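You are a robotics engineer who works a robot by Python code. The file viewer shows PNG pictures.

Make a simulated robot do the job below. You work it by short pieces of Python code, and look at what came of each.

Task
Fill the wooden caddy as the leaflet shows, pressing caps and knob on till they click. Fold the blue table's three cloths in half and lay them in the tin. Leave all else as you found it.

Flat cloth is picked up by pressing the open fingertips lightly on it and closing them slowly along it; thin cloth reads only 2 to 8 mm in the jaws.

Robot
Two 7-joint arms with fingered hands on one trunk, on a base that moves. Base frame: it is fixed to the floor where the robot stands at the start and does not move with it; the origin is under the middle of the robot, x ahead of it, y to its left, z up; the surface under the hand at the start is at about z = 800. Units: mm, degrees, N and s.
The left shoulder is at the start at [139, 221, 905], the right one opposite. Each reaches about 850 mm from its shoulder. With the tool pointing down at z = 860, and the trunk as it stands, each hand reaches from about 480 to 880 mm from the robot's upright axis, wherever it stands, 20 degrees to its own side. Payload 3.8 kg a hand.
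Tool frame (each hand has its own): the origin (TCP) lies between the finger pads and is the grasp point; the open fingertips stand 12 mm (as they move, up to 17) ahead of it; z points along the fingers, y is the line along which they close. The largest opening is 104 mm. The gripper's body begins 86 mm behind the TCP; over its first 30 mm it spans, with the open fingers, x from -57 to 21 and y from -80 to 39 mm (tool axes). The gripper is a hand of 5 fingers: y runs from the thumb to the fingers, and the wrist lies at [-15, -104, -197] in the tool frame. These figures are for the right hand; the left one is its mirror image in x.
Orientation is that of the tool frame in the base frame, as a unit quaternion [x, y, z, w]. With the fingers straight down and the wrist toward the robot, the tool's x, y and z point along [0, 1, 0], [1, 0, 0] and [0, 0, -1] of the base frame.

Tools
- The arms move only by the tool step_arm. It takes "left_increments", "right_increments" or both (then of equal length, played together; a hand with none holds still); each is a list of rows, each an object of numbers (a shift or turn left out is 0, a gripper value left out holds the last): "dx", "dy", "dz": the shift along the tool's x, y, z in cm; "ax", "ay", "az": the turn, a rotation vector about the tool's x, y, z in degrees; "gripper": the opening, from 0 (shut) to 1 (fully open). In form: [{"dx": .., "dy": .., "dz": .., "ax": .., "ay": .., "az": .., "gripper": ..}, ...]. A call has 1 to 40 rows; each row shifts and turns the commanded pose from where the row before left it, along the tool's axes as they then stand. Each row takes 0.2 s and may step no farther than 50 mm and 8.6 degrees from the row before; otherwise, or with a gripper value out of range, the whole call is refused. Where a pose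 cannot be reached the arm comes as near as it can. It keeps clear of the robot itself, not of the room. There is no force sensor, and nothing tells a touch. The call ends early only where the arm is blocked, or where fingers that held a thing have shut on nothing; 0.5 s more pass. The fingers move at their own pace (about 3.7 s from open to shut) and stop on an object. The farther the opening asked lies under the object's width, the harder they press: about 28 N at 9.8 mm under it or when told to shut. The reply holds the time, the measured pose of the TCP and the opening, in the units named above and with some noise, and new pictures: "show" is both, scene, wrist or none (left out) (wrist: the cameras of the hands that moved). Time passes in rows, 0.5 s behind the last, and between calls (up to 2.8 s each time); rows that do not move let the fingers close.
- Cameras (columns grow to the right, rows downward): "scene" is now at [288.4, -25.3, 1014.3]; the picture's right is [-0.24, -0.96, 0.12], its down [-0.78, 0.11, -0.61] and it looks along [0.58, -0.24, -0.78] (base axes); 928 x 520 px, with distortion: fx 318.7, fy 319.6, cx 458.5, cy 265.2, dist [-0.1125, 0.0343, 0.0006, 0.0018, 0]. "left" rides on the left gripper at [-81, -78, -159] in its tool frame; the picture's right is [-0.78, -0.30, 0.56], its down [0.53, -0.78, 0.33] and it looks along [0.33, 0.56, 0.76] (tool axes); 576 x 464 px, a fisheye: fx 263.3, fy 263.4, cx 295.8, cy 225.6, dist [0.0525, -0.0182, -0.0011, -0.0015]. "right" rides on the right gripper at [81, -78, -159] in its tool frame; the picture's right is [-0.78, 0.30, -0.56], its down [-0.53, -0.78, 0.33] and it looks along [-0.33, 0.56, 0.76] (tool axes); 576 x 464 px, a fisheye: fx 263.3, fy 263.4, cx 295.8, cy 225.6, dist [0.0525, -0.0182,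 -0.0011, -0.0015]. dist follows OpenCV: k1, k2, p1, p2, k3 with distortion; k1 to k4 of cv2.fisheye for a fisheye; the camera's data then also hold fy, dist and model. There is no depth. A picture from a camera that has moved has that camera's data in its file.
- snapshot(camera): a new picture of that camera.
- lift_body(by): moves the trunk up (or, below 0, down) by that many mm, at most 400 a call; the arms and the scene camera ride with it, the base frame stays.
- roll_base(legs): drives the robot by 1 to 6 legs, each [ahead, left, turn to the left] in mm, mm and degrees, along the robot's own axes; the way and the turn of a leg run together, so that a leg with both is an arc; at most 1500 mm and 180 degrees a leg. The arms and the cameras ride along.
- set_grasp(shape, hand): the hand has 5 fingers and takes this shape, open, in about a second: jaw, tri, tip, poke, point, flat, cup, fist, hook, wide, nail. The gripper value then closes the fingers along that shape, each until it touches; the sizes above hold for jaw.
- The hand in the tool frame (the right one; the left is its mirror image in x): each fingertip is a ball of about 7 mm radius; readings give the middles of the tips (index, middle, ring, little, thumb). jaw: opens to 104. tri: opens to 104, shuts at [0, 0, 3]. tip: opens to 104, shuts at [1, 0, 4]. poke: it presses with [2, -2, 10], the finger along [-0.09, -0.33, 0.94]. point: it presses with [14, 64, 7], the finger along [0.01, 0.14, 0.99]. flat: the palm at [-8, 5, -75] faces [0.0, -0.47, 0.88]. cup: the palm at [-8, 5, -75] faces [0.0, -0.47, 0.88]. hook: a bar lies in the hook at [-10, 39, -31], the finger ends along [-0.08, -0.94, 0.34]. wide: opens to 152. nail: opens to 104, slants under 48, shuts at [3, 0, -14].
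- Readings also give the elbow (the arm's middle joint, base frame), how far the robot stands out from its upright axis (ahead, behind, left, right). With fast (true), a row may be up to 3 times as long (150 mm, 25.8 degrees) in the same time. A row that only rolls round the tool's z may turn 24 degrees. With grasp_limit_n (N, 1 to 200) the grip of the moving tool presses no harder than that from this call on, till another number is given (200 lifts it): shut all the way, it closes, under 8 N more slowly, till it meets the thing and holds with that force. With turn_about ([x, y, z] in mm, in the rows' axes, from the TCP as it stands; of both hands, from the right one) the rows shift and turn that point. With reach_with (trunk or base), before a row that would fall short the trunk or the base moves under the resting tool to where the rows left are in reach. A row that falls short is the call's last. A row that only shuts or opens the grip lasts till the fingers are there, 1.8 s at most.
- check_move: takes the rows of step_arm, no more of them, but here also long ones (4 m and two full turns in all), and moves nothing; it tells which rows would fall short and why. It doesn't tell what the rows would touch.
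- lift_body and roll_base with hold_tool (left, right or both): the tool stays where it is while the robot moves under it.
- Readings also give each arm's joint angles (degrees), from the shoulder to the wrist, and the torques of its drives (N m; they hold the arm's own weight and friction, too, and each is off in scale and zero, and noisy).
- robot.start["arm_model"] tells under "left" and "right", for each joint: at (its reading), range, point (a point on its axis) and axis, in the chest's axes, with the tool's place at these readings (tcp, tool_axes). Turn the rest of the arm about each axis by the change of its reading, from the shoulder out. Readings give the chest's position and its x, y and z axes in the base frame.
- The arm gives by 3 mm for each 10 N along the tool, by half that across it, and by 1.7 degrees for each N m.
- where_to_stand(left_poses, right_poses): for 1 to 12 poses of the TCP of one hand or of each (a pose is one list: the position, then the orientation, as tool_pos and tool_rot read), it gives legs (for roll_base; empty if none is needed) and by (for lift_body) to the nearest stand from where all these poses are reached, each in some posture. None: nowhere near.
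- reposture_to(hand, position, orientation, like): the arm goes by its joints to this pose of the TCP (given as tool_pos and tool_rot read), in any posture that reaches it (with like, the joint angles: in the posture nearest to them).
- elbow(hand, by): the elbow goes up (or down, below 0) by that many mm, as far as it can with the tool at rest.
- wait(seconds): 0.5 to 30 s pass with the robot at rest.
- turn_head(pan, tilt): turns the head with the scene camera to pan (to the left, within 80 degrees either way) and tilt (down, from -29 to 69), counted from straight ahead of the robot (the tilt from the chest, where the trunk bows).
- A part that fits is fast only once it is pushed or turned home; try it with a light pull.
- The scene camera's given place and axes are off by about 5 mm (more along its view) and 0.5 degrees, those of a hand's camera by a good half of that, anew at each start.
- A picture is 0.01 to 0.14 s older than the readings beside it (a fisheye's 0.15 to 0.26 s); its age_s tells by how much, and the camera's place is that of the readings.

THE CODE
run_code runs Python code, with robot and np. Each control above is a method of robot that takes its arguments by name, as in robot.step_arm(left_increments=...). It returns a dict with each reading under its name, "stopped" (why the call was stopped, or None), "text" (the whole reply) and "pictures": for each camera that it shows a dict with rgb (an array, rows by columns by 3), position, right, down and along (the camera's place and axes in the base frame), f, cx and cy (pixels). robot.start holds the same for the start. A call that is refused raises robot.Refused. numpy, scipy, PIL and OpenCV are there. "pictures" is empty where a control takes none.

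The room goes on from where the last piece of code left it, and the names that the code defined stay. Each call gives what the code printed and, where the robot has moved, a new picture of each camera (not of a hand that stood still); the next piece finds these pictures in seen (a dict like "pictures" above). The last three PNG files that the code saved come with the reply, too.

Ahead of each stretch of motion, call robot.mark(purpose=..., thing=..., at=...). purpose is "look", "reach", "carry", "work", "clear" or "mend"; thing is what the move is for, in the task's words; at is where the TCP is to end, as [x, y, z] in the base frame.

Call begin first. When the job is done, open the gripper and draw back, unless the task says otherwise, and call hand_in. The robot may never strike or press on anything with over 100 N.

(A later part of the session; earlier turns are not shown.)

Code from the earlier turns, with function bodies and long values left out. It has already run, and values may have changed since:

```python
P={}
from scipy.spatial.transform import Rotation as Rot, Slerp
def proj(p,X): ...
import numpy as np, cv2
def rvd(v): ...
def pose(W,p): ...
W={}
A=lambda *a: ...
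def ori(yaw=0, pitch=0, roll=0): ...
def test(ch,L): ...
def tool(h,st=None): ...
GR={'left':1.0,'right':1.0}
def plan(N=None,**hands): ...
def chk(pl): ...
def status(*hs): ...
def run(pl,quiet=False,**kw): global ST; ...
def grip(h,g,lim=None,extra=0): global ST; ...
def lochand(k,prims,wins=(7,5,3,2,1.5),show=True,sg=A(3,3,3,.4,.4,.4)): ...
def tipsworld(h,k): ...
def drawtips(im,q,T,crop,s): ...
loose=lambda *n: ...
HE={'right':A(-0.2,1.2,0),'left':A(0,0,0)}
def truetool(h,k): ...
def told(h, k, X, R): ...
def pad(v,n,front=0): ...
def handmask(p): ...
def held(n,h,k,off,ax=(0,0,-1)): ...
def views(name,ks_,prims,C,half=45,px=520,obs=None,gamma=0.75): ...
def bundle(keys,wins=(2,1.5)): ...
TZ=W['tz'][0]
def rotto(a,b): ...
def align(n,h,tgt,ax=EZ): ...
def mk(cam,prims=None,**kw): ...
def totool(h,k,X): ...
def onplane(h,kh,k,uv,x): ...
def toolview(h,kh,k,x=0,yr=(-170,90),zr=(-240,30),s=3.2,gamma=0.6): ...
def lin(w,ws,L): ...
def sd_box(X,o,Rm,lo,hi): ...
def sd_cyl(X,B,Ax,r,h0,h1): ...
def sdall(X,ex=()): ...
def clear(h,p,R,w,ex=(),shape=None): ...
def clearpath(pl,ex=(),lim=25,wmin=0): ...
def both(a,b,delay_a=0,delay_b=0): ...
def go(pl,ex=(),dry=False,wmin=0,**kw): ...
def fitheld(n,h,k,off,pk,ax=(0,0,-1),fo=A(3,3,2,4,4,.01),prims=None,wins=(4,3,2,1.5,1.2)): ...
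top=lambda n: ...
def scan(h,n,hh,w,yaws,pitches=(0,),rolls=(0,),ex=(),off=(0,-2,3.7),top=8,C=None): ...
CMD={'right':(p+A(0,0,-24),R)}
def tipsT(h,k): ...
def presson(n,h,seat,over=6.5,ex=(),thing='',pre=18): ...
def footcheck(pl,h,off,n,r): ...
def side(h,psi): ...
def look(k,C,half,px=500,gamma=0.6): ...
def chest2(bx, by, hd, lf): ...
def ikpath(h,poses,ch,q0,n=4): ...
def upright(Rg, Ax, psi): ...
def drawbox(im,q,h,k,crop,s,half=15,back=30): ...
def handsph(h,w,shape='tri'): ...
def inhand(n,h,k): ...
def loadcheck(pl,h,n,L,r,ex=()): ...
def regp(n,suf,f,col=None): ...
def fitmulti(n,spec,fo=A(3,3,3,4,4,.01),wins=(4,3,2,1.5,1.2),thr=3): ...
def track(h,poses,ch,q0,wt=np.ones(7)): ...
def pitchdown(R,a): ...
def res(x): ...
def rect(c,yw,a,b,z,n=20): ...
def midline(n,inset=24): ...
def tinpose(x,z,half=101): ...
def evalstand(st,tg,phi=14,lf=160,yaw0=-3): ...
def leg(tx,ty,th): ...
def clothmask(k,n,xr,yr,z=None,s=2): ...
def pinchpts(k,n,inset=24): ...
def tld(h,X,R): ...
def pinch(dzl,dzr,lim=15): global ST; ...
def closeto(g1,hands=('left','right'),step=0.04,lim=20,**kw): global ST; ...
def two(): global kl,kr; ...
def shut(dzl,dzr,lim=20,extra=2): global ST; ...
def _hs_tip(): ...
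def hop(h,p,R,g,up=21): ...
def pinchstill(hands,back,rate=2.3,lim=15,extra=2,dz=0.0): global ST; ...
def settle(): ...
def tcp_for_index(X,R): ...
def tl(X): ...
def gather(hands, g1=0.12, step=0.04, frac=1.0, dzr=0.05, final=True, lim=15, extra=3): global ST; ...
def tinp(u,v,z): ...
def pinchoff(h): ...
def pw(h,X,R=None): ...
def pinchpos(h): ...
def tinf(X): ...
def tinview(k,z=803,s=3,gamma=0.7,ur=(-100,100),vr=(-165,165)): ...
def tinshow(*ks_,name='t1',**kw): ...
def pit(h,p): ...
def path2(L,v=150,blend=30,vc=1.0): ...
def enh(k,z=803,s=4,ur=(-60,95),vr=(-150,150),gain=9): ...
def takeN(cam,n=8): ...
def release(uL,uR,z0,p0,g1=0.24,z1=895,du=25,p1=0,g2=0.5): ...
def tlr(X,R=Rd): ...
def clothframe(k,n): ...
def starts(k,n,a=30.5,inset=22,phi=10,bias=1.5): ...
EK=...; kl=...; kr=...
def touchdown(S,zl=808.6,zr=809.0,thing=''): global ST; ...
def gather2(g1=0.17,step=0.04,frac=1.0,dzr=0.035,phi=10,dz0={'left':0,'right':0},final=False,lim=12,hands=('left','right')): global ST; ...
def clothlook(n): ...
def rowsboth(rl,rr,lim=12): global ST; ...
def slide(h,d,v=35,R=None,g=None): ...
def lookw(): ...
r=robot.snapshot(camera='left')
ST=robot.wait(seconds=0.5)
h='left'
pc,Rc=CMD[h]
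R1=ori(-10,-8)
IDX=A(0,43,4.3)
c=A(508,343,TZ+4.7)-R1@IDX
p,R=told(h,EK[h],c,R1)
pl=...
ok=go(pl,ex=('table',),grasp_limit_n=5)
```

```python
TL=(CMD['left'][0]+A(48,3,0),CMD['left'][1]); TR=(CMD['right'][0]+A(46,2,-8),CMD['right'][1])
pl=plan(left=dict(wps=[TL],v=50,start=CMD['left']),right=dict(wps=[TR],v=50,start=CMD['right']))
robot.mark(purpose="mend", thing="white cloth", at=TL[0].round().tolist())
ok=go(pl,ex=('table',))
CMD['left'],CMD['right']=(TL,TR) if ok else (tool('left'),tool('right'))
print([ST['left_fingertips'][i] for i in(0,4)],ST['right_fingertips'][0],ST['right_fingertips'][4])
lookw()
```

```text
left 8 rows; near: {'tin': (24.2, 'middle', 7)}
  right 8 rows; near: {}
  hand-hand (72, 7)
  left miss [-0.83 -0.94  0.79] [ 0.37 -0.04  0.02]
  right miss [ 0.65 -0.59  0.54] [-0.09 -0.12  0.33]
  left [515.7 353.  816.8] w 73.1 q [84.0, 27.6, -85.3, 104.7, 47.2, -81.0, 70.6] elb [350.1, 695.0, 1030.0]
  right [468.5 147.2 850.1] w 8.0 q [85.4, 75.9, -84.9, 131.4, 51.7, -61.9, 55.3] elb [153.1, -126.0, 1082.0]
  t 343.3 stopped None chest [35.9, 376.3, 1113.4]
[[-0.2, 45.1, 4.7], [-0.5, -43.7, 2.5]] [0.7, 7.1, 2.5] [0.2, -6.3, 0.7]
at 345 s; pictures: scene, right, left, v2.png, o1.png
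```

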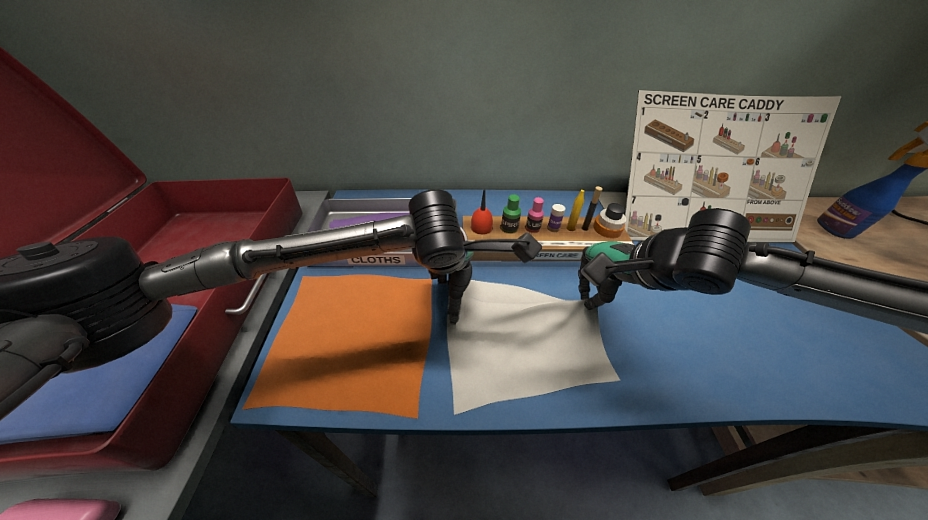

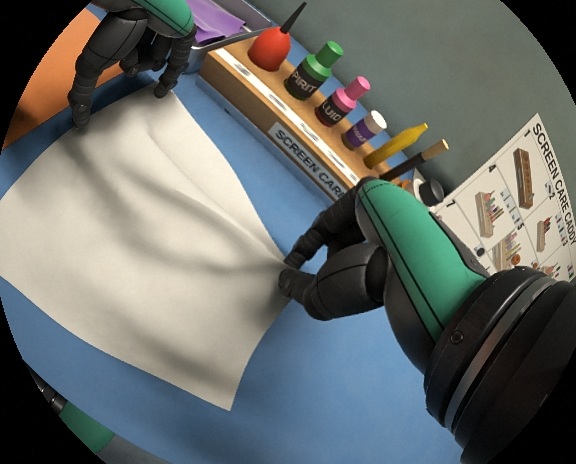

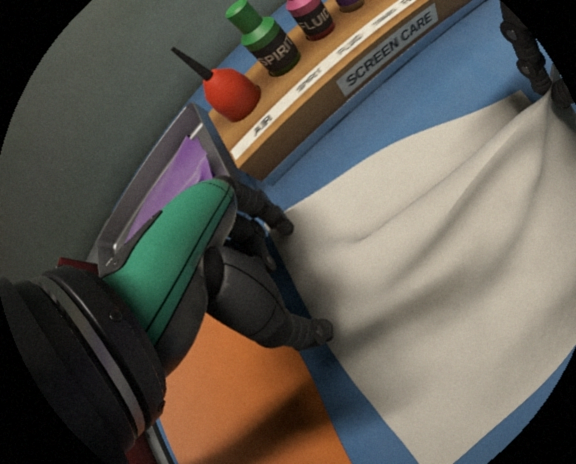

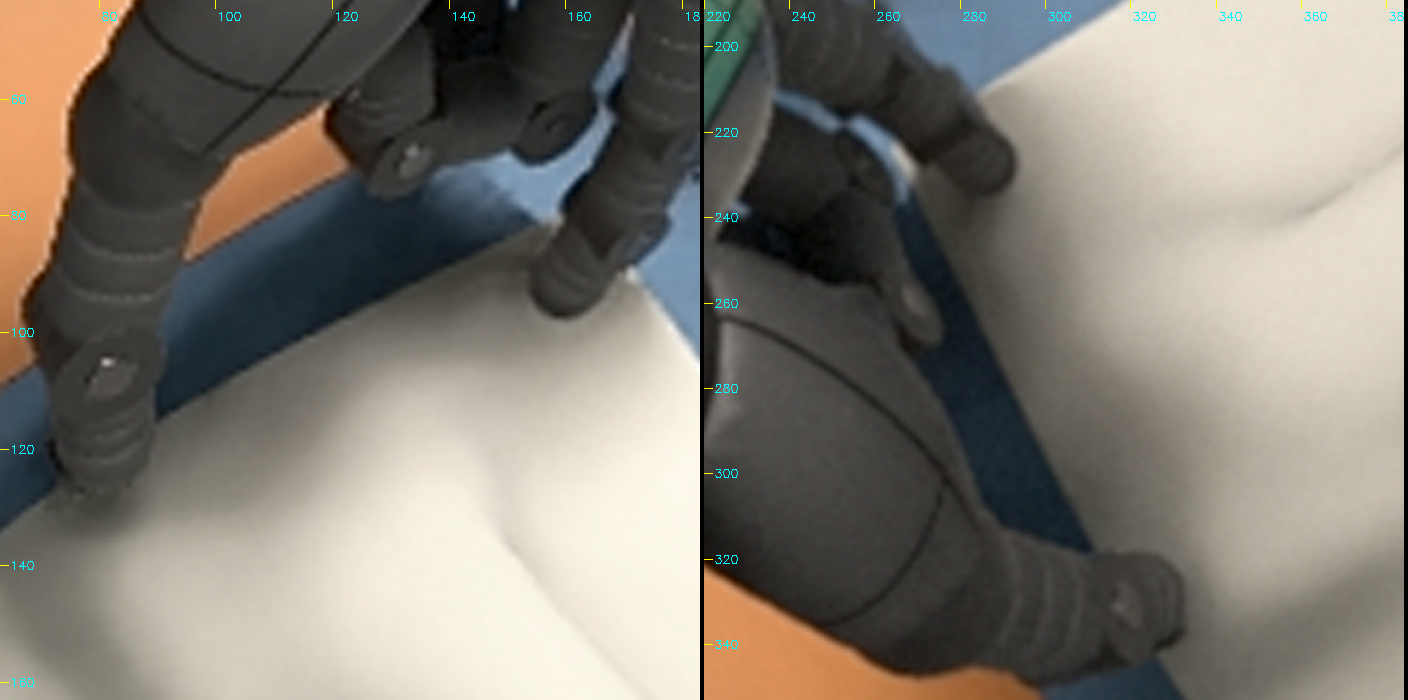

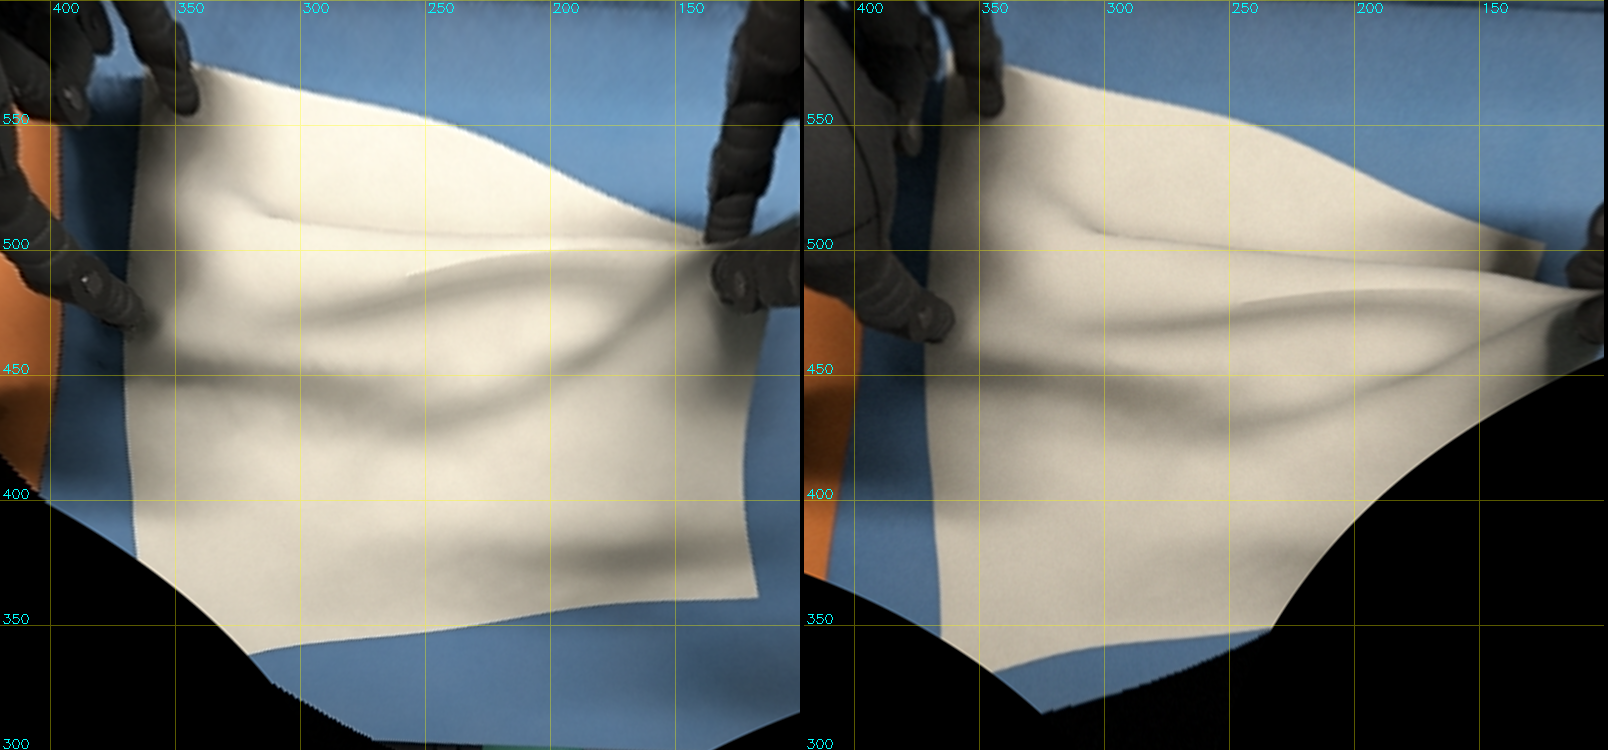

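```python
h='left'; pc,Rc=CMD[h]
R1=ori(-10,0.0)
p,R=told(h,EK[h],A(455,346,816),R1)
pl=plan(left=dict(wps=[(pc+A(0,0,14),Rc,0.68),(p+A(10,0,14),R,0.52),(p,R,0.5)],blend=[5,8],v=[50,100,50],start=CMD[h]))
robot.mark(purpose="reach", thing="white cloth", at=p.round().tolist())
ok=go(pl,ex=('table',),grasp_limit_n=5); CMD[h]=(p,R) if ok else tool(h)
print([ST[h+'_fingertips'][i] for i in(0,4)],ST['left_joint torques'])
def edgex(k,y,x0,x1,z=TZ+1,wy=4):
    q=pose(W,P[k]); xs=np.arange(x0,x1,0.25); out=[]
    for yy in np.arange(y-wy,y+wy+0.1,1.0):
        uv=proj(q,np.c_[xs,np.full(len(xs),yy),np.full(len(xs),z)]).astype(np.float32)
        c=cv2.remap(q['rgb'].astype(np.float32),uv[:,0][None],uv[:,1][None],cv2.INTER_LINEAR)[0]
        out.append((c[:,0]-c[:,2])/(c.sum(1)+1))
    s=np.mean(out,0); s=np.convolve(s,np.ones(5)/5,'same'); a,b=np.median(s[4:20]),np.median(s[-20:-4]); m=(a+b)/2
    i=np.nonzero(np.diff(np.sign(s[4:-4]-m)))[0]
    return round(float(xs[4+i[0]]),1) if len(i) and abs(a-b)>0.04 else None
def edges():
    print('near',[edgex(k,y,305,385) for k in(kl,kr) for y in(350,300)],'far',[edgex(k,y,510,595) for k in(kl,kr) for y in(320,280)])
lookw(); edges()
```

```text
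left 9 rows; near: {'tin': (24.5, 'middle', 0)}
  hand-hand (67, 2)
  left miss [ 0.59 -0.51 -0.98] [0.03 0.26 0.09]
  left [457.1 346.2 816.8] w 51.4 q [82.3, 30.1, -89.6, 120.5, 34.9, -86.1, 83.7] elb [342.1, 707.0, 1021.1]
  t 347.3 stopped None chest [36.6, 376.4, 1113.3]
[[0.1, 33.4, 4.0], [-0.9, -33.9, 3.2]] [10.24, -1.02, 6.35, 1.49, -0.8, 0.29, 0.0]
near [329.8, 342.0, 364.8, 309.0] far [570.2, 561.0, 569.0, 559.8]
at 348 s; pictures: scene, left, v2.png, o1.png
```

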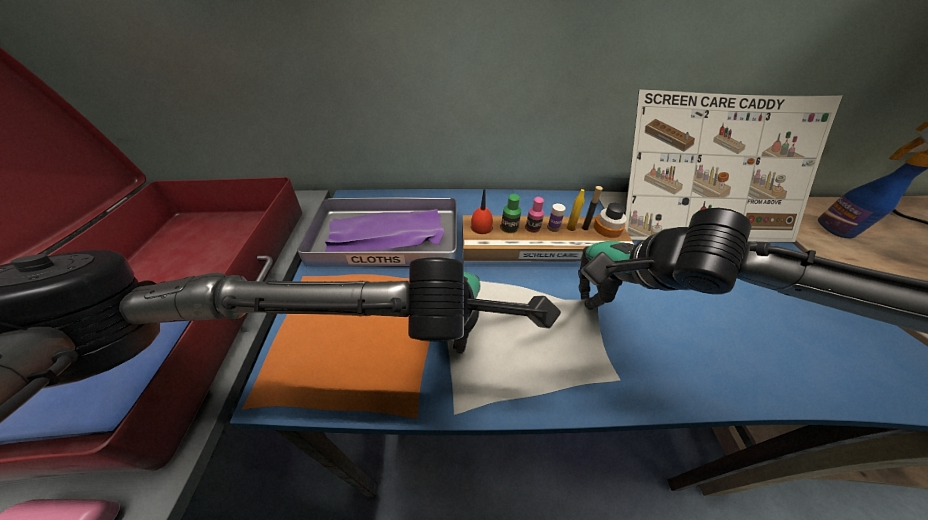

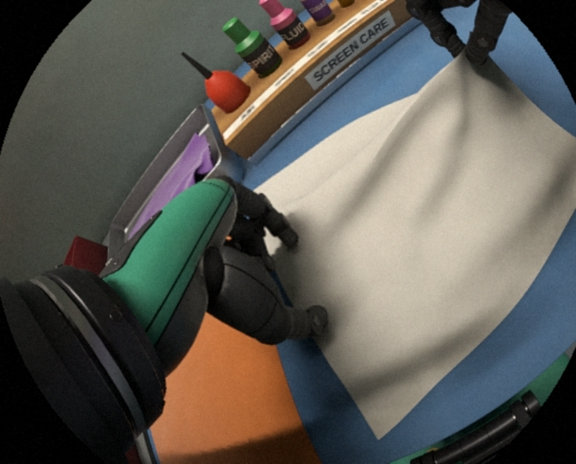

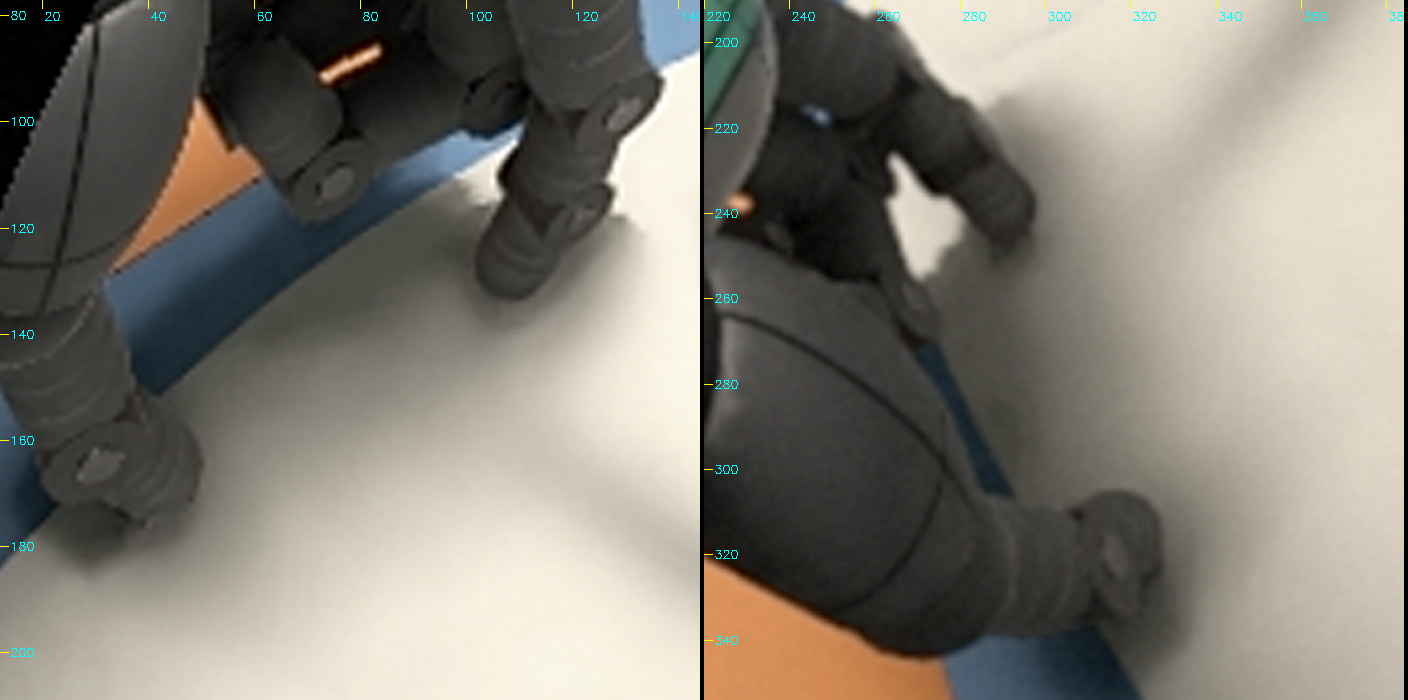

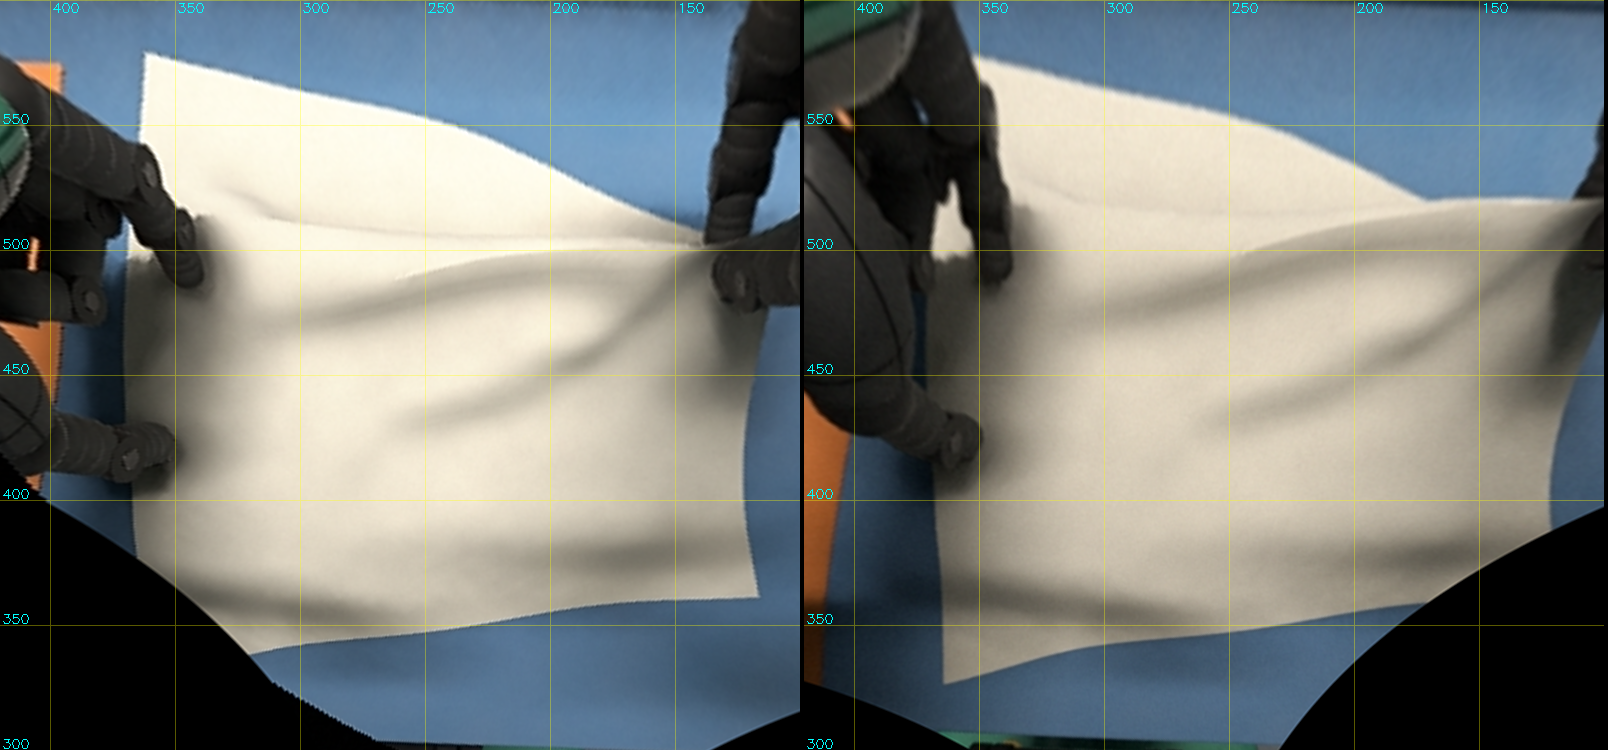

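```python
def lstep(rows,h='left',lim=5):
    global ST
    ST=robot.step_arm(**{h+'_increments':rows},grasp_limit_n=lim)
    gs=[r['gripper'] for r in rows if 'gripper' in r]
    if gs: GR[h]=gs[-1]
    p,R=CMD[h]
    for r in rows:
        p=p+R@A(r.get('dx',0),r.get('dy',0),r.get('dz',0))*10; R=R@Rot.from_rotvec(np.radians([r.get('ax',0),r.get('ay',0),r.get('az',0)])).as_matrix()
    CMD[h]=(p,R)
    rep(h)
    if ST['stopped']: print('STOP',ST['stopped']); CMD[h]=tool(h)
def rep(h='left'):
    T=np.array(ST[h+'_fingertips']); tp,tR=tool(h); e=W['e_'+EK[h]]; Rt=rvd(e[3:])@tR; Pt=tp+e[:3]+Rt@A(*HE[h])
    print(h,'w',ST[h+'_width'],'miss',tp-CMD[h][0],'tips',T[0],T[4],'world',Pt+Rt@T[0]-A(0,0,TZ),Pt+Rt@T[4]-A(0,0,TZ),'tq',ST[h+'_joint torques'],ST['clock'])
robot.mark(purpose="reach", thing="white cloth", at=(CMD['left'][0]-A(0,0,7.6)).round().tolist())
lstep([{'dz':0.3},{'dz':0.3},{'dz':0.16}])
lstep([{'gripper':0.465,'dz':0.005},{'gripper':0.43,'dz':0.005},{'gripper':0.395,'dz':0.005}])
lookw(); edges()
```

```text
left w 51.8 miss [ 0.65 -1.15  1.22] tips [ 0.1 33.4  4. ] [ -0.9 -33.9   3.2] world [488.58 339.13   6.31] [422.14 349.91   7.21] tq [9.24, -0.82, 5.14, 1.24, -0.66, 0.29, 0.02] 348.4
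left w 36.4 miss [ 0.45 -1.35  0.97] tips [ 0.4 23.1  3.5] [  0.1 -24.    1.3] world [478.3  341.09   6.43] [431.86 348.91   8.69] tq [8.87, -0.22, 4.4, 1.68, -0.1, 0.12, -0.01] 349.6
near [333.0, 343.5, 364.5, 313.2] far [568.0, 560.5, 567.0, 559.5]
at 350 s; pictures: scene, left, v2.png, o1.png
```

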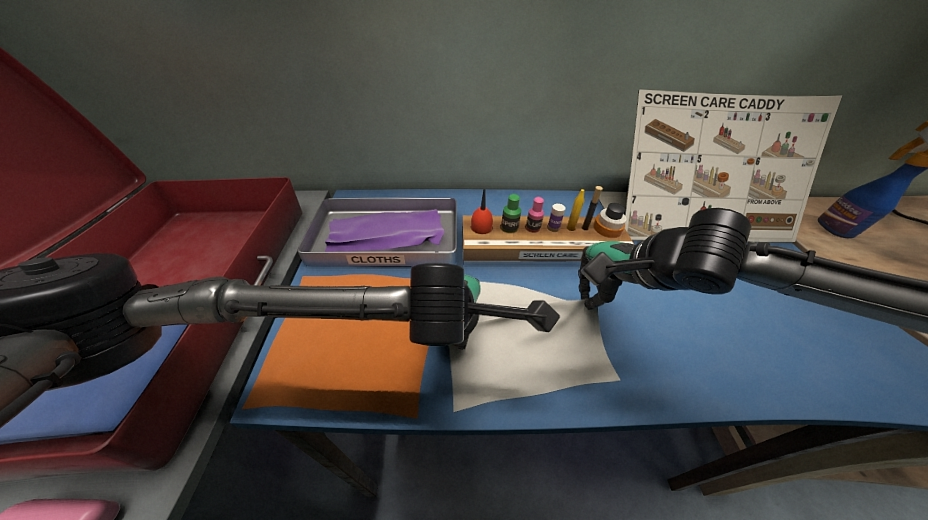

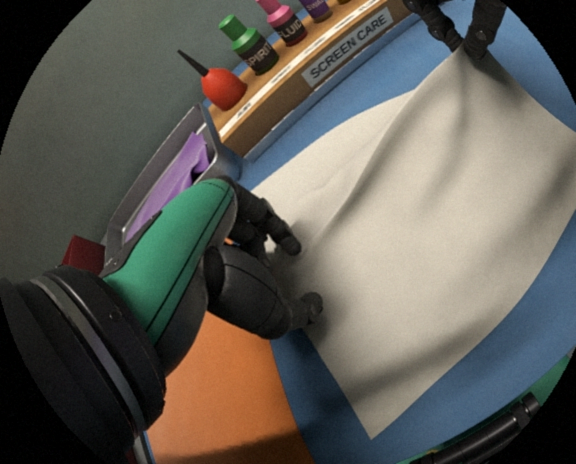

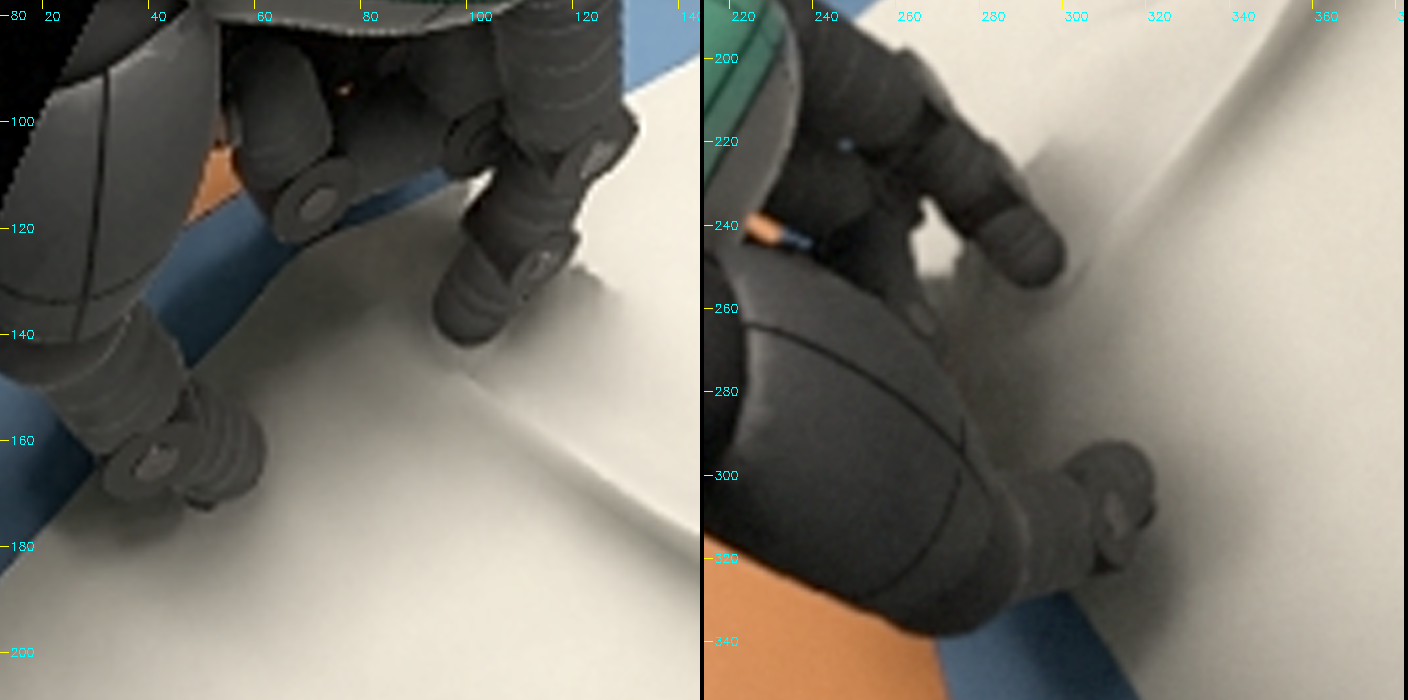

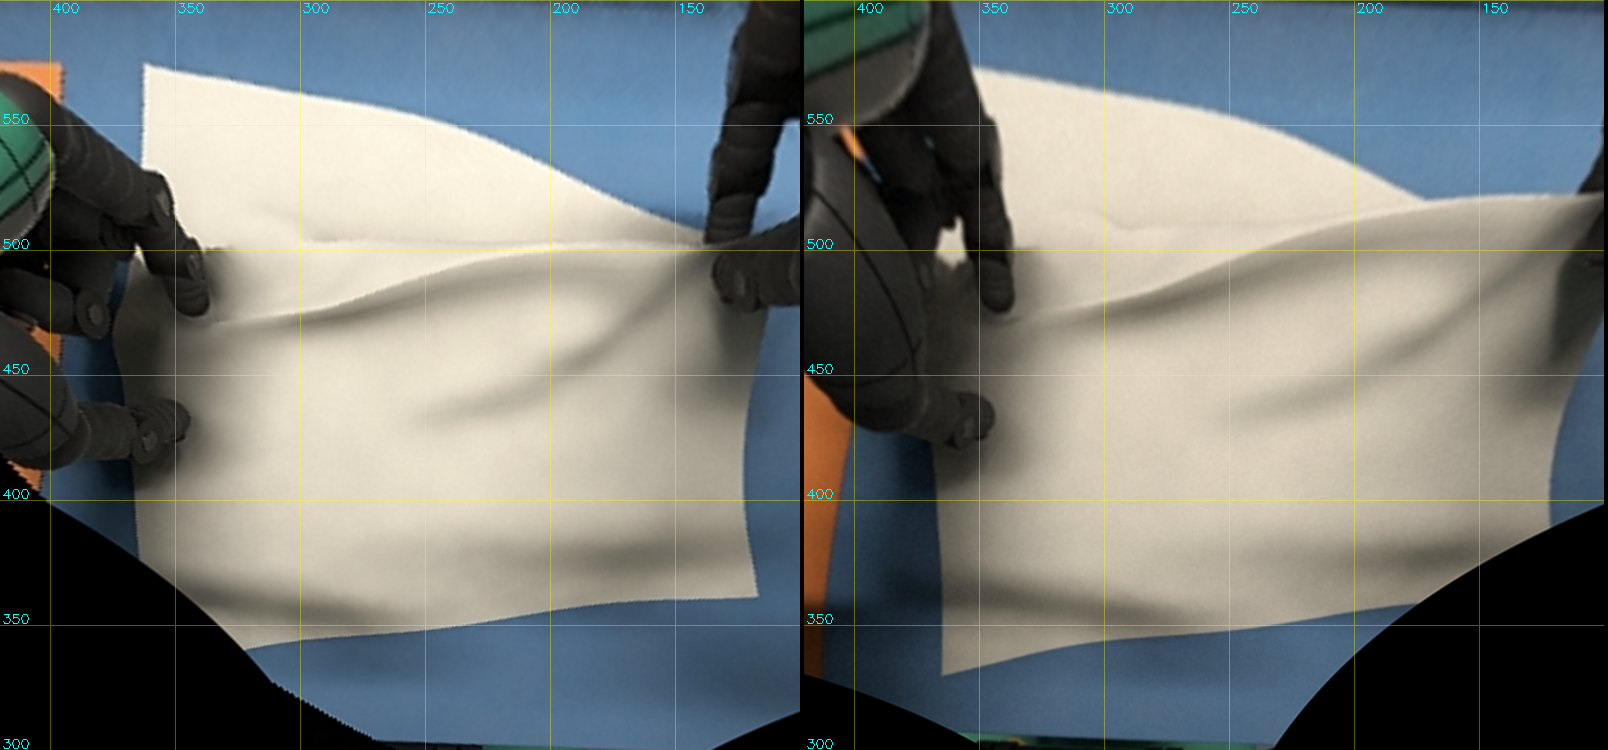

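```python
lstep([{'ax':-2.1,'dz':0.11},{'dz':0.001},{'gripper':0.36,'dz':0.005},{'gripper':0.325,'dz':0.005},{'gripper':0.29,'dz':0.005}])
lookw(); edges()
```

```text
left w 30.1 miss [-2.36 -0.86  2.23] tips [-1.3 15.5  2.3] [  0.1 -21.2   1.7] world [467.86 341.22   8.08] [431.95 348.91   7.7 ] tq [8.87, 2.0, 3.92, 0.42, -0.76, 0.02, -0.01] 351.3
near [333.0, 343.5, 363.5, 306.8] far [556.5, 553.5, 555.8, 553.0]
at 351 s; pictures: scene, left, v2.png, o1.png
```

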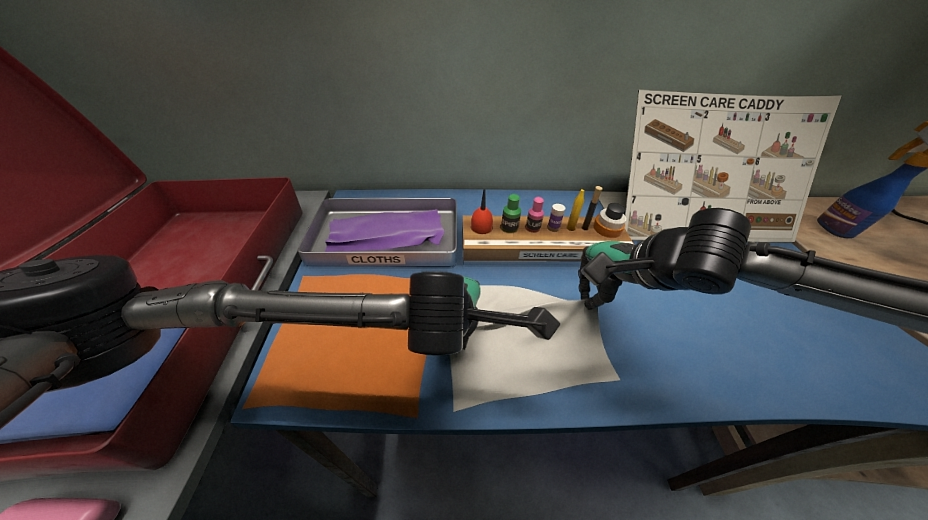

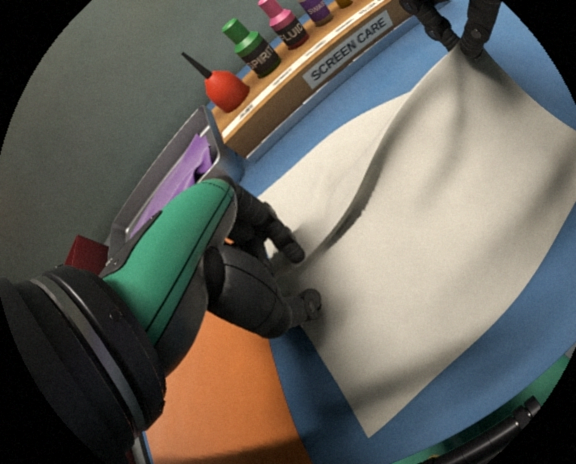

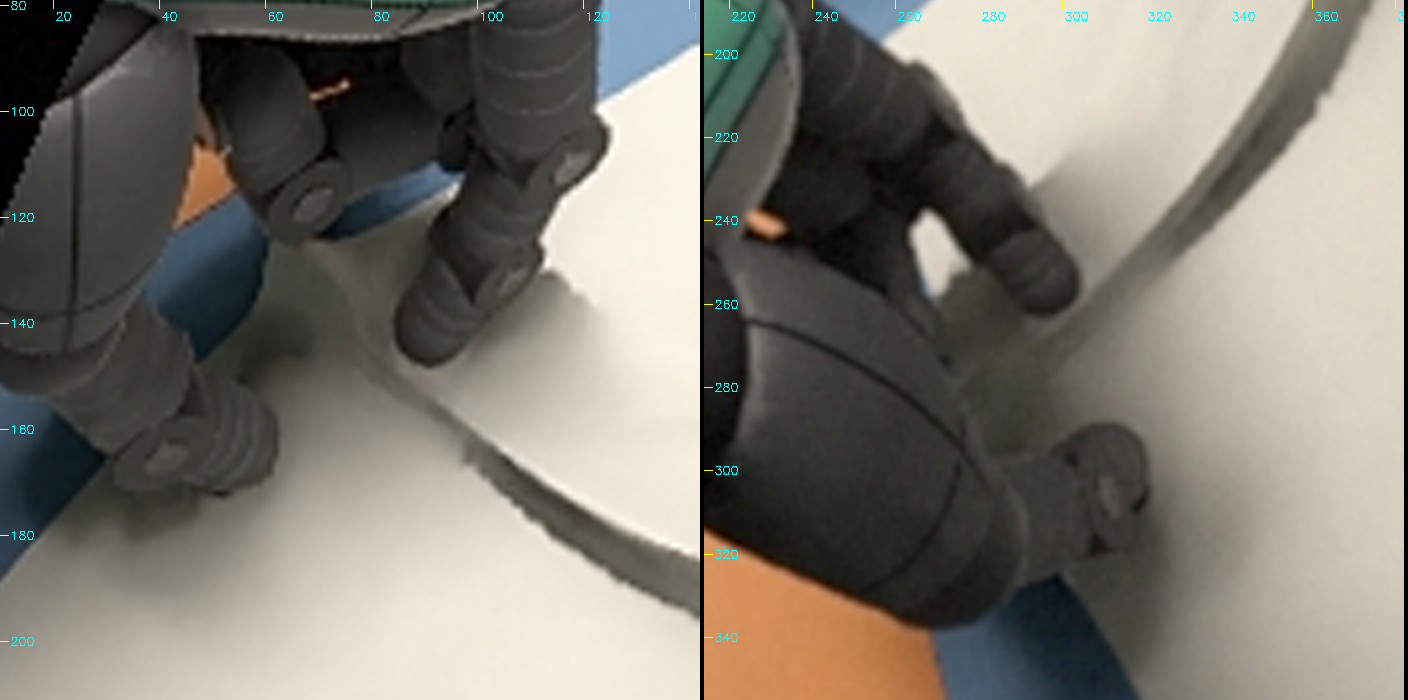

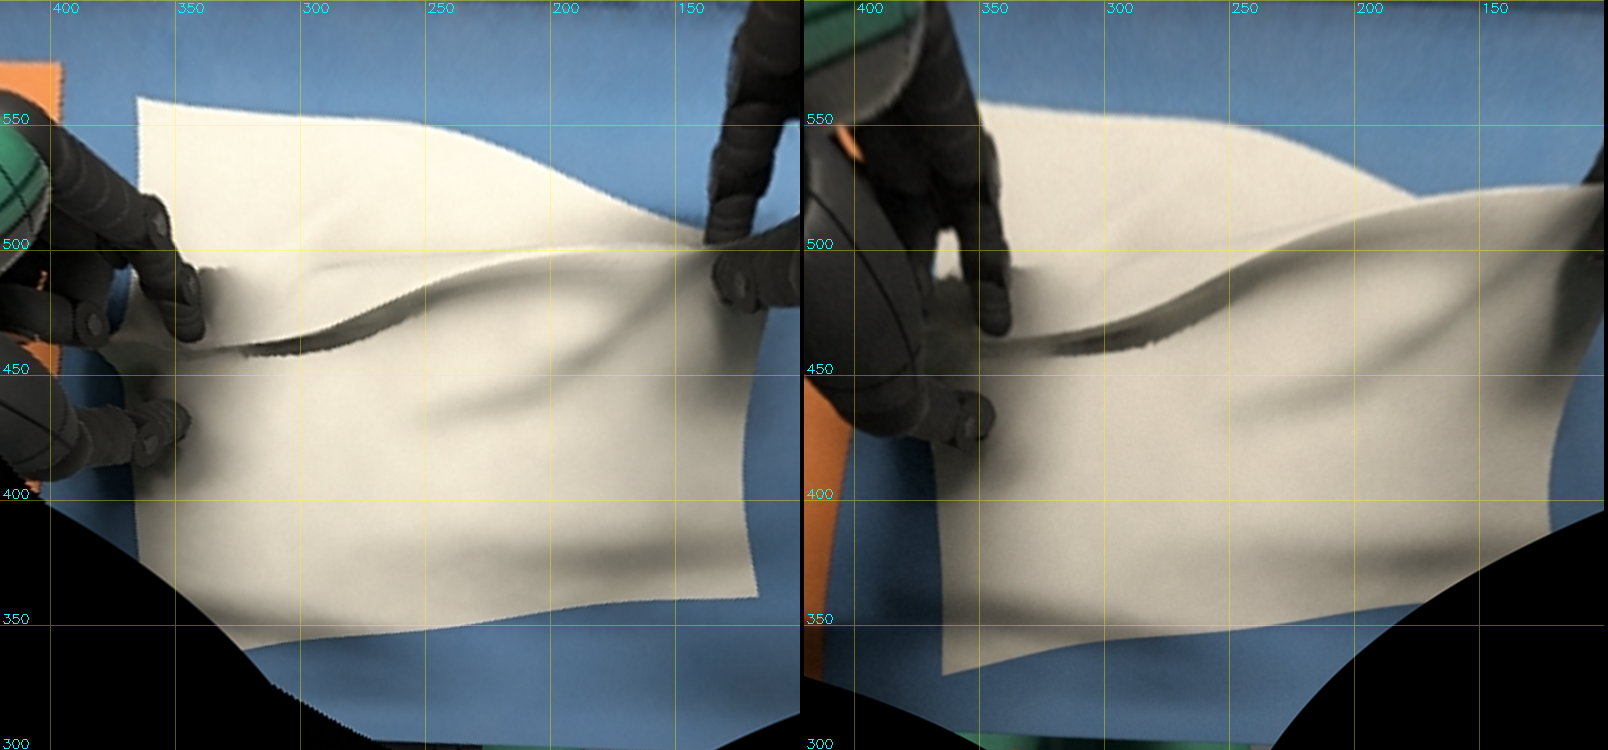

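```python
lstep([{'ax':1.9,'dz':-0.01,'dy':-0.15},{'dz':0.001},{'gripper':0.255,'dy':-0.18,'dz':0.005},{'gripper':0.22,'dy':-0.18,'dz':0.005},{'gripper':0.185,'dy':-0.18,'dz':0.005}])
lookw(); edges()
```

```text
left w 23.1 miss [ 2.64 -1.45  2.29] tips [-0.4 16.5  3.1] [  0.6 -12.7   1. ] world [467.12 342.56   6.89] [438.51 348.57   8.75] tq [7.54, 0.38, 2.68, 1.97, 0.72, -0.09, -0.06] 352.9
near [335.2, 345.0, 364.8, None] far [554.0, 552.0, 553.0, 551.0]
at 353 s; pictures: scene, left, v2.png, o1.png
```

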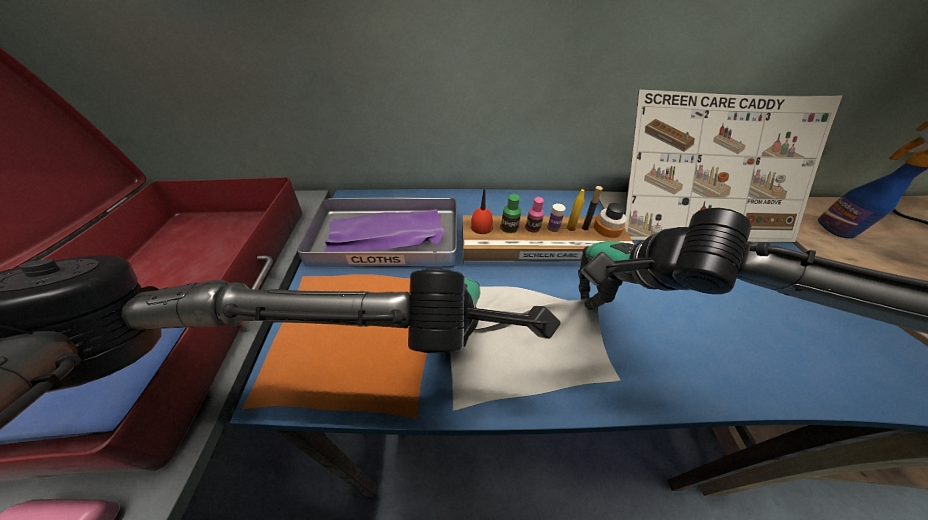

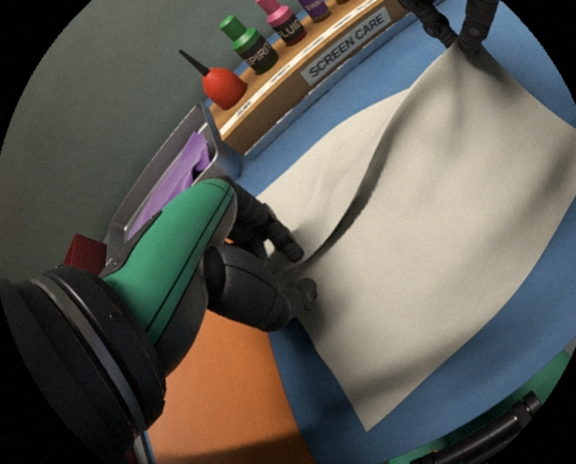

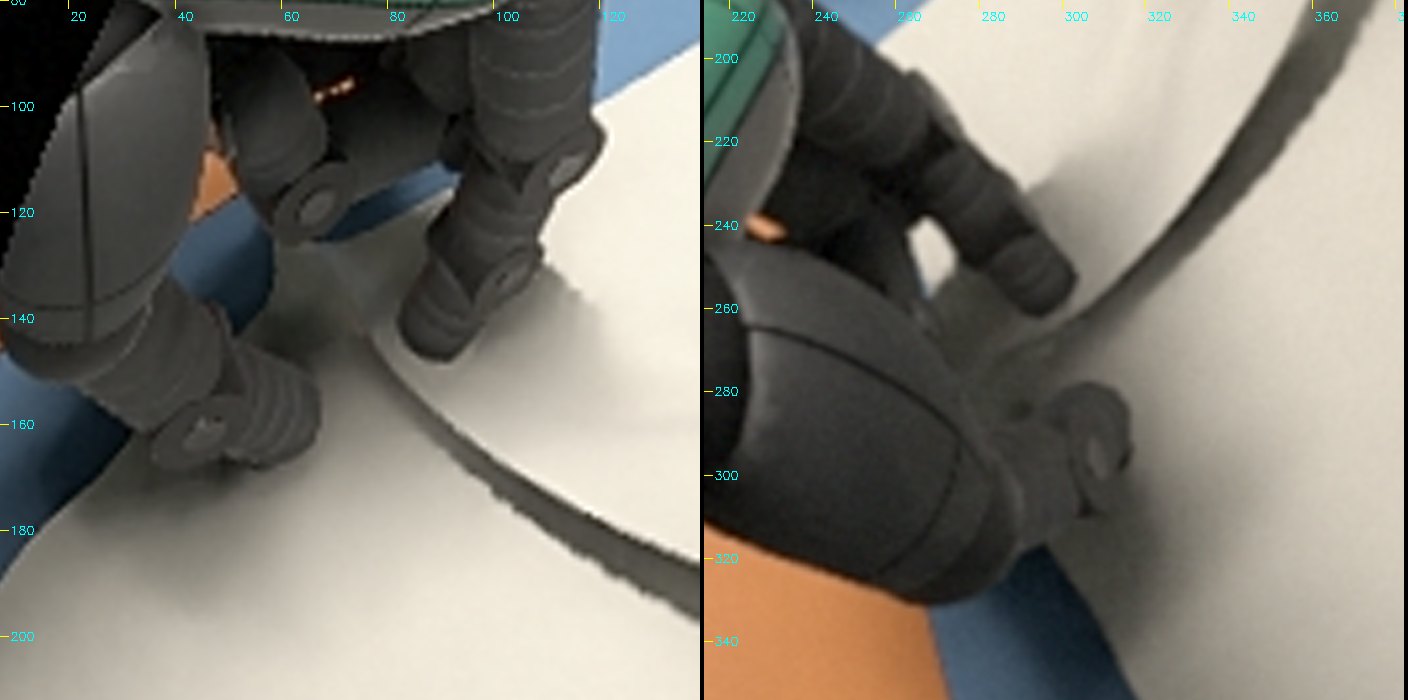

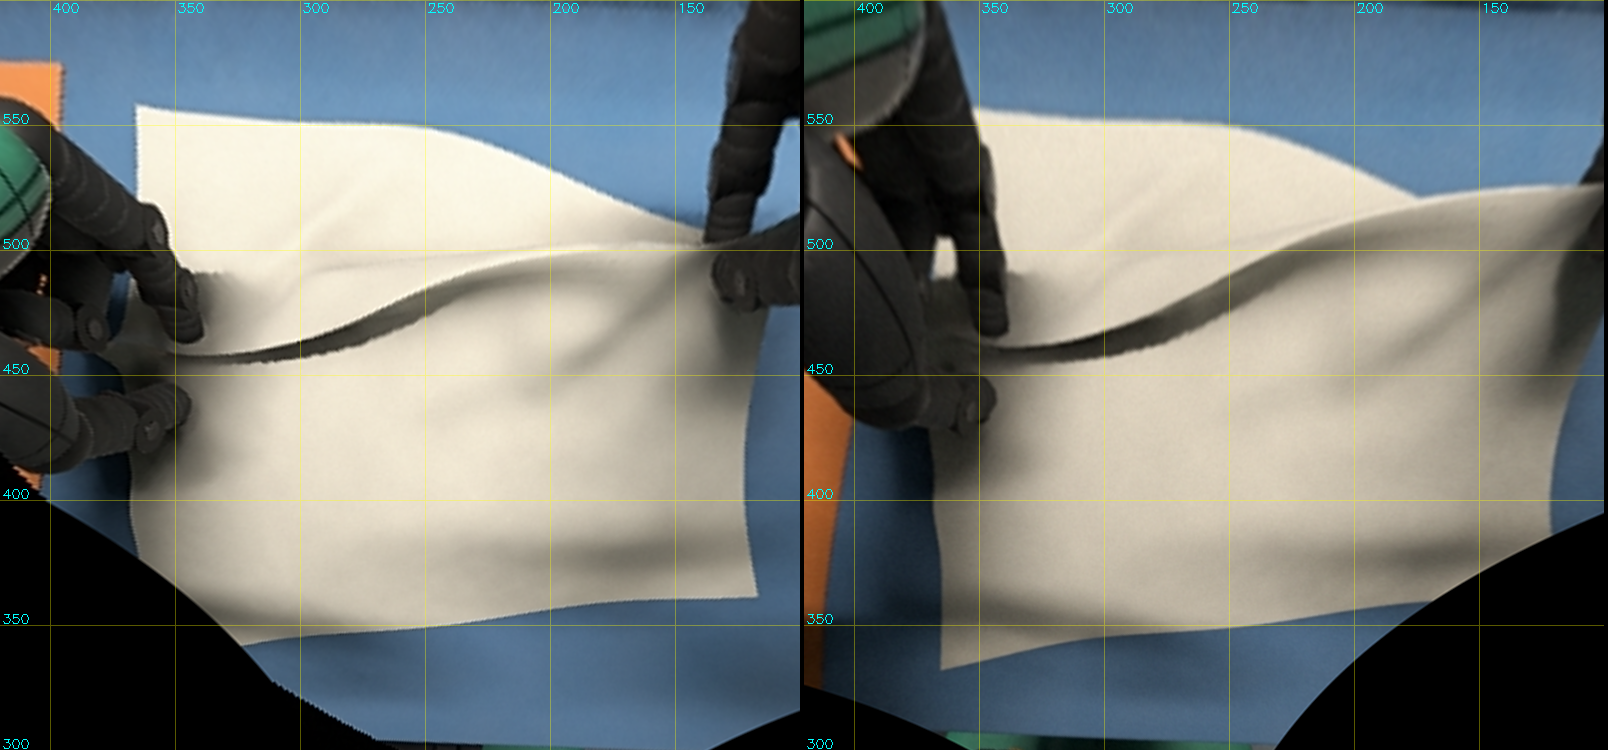

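```python
lstep([{'ax':-1.3,'dz':-0.075},{'dz':0.001},{'gripper':0.15,'dz':0.005},{'gripper':0.118,'dz':0.005}],lim=8)
lookw(); edges()
```

```text
left w 10.8 miss [ 0.54 -0.54  1.15] tips [-1.1  9.6  3. ] [-0.6 -9.3  2.1] world [458.23 343.97   6.62] [439.66 347.67   7.  ] tq [8.57, 0.58, 3.74, 1.23, -0.09, 0.01, -0.02] 354.4
near [335.2, 345.0, 364.2, None] far [549.0, 548.8, 548.0, 547.5]
at 354 s; pictures: scene, left, v2.png, o1.png
```

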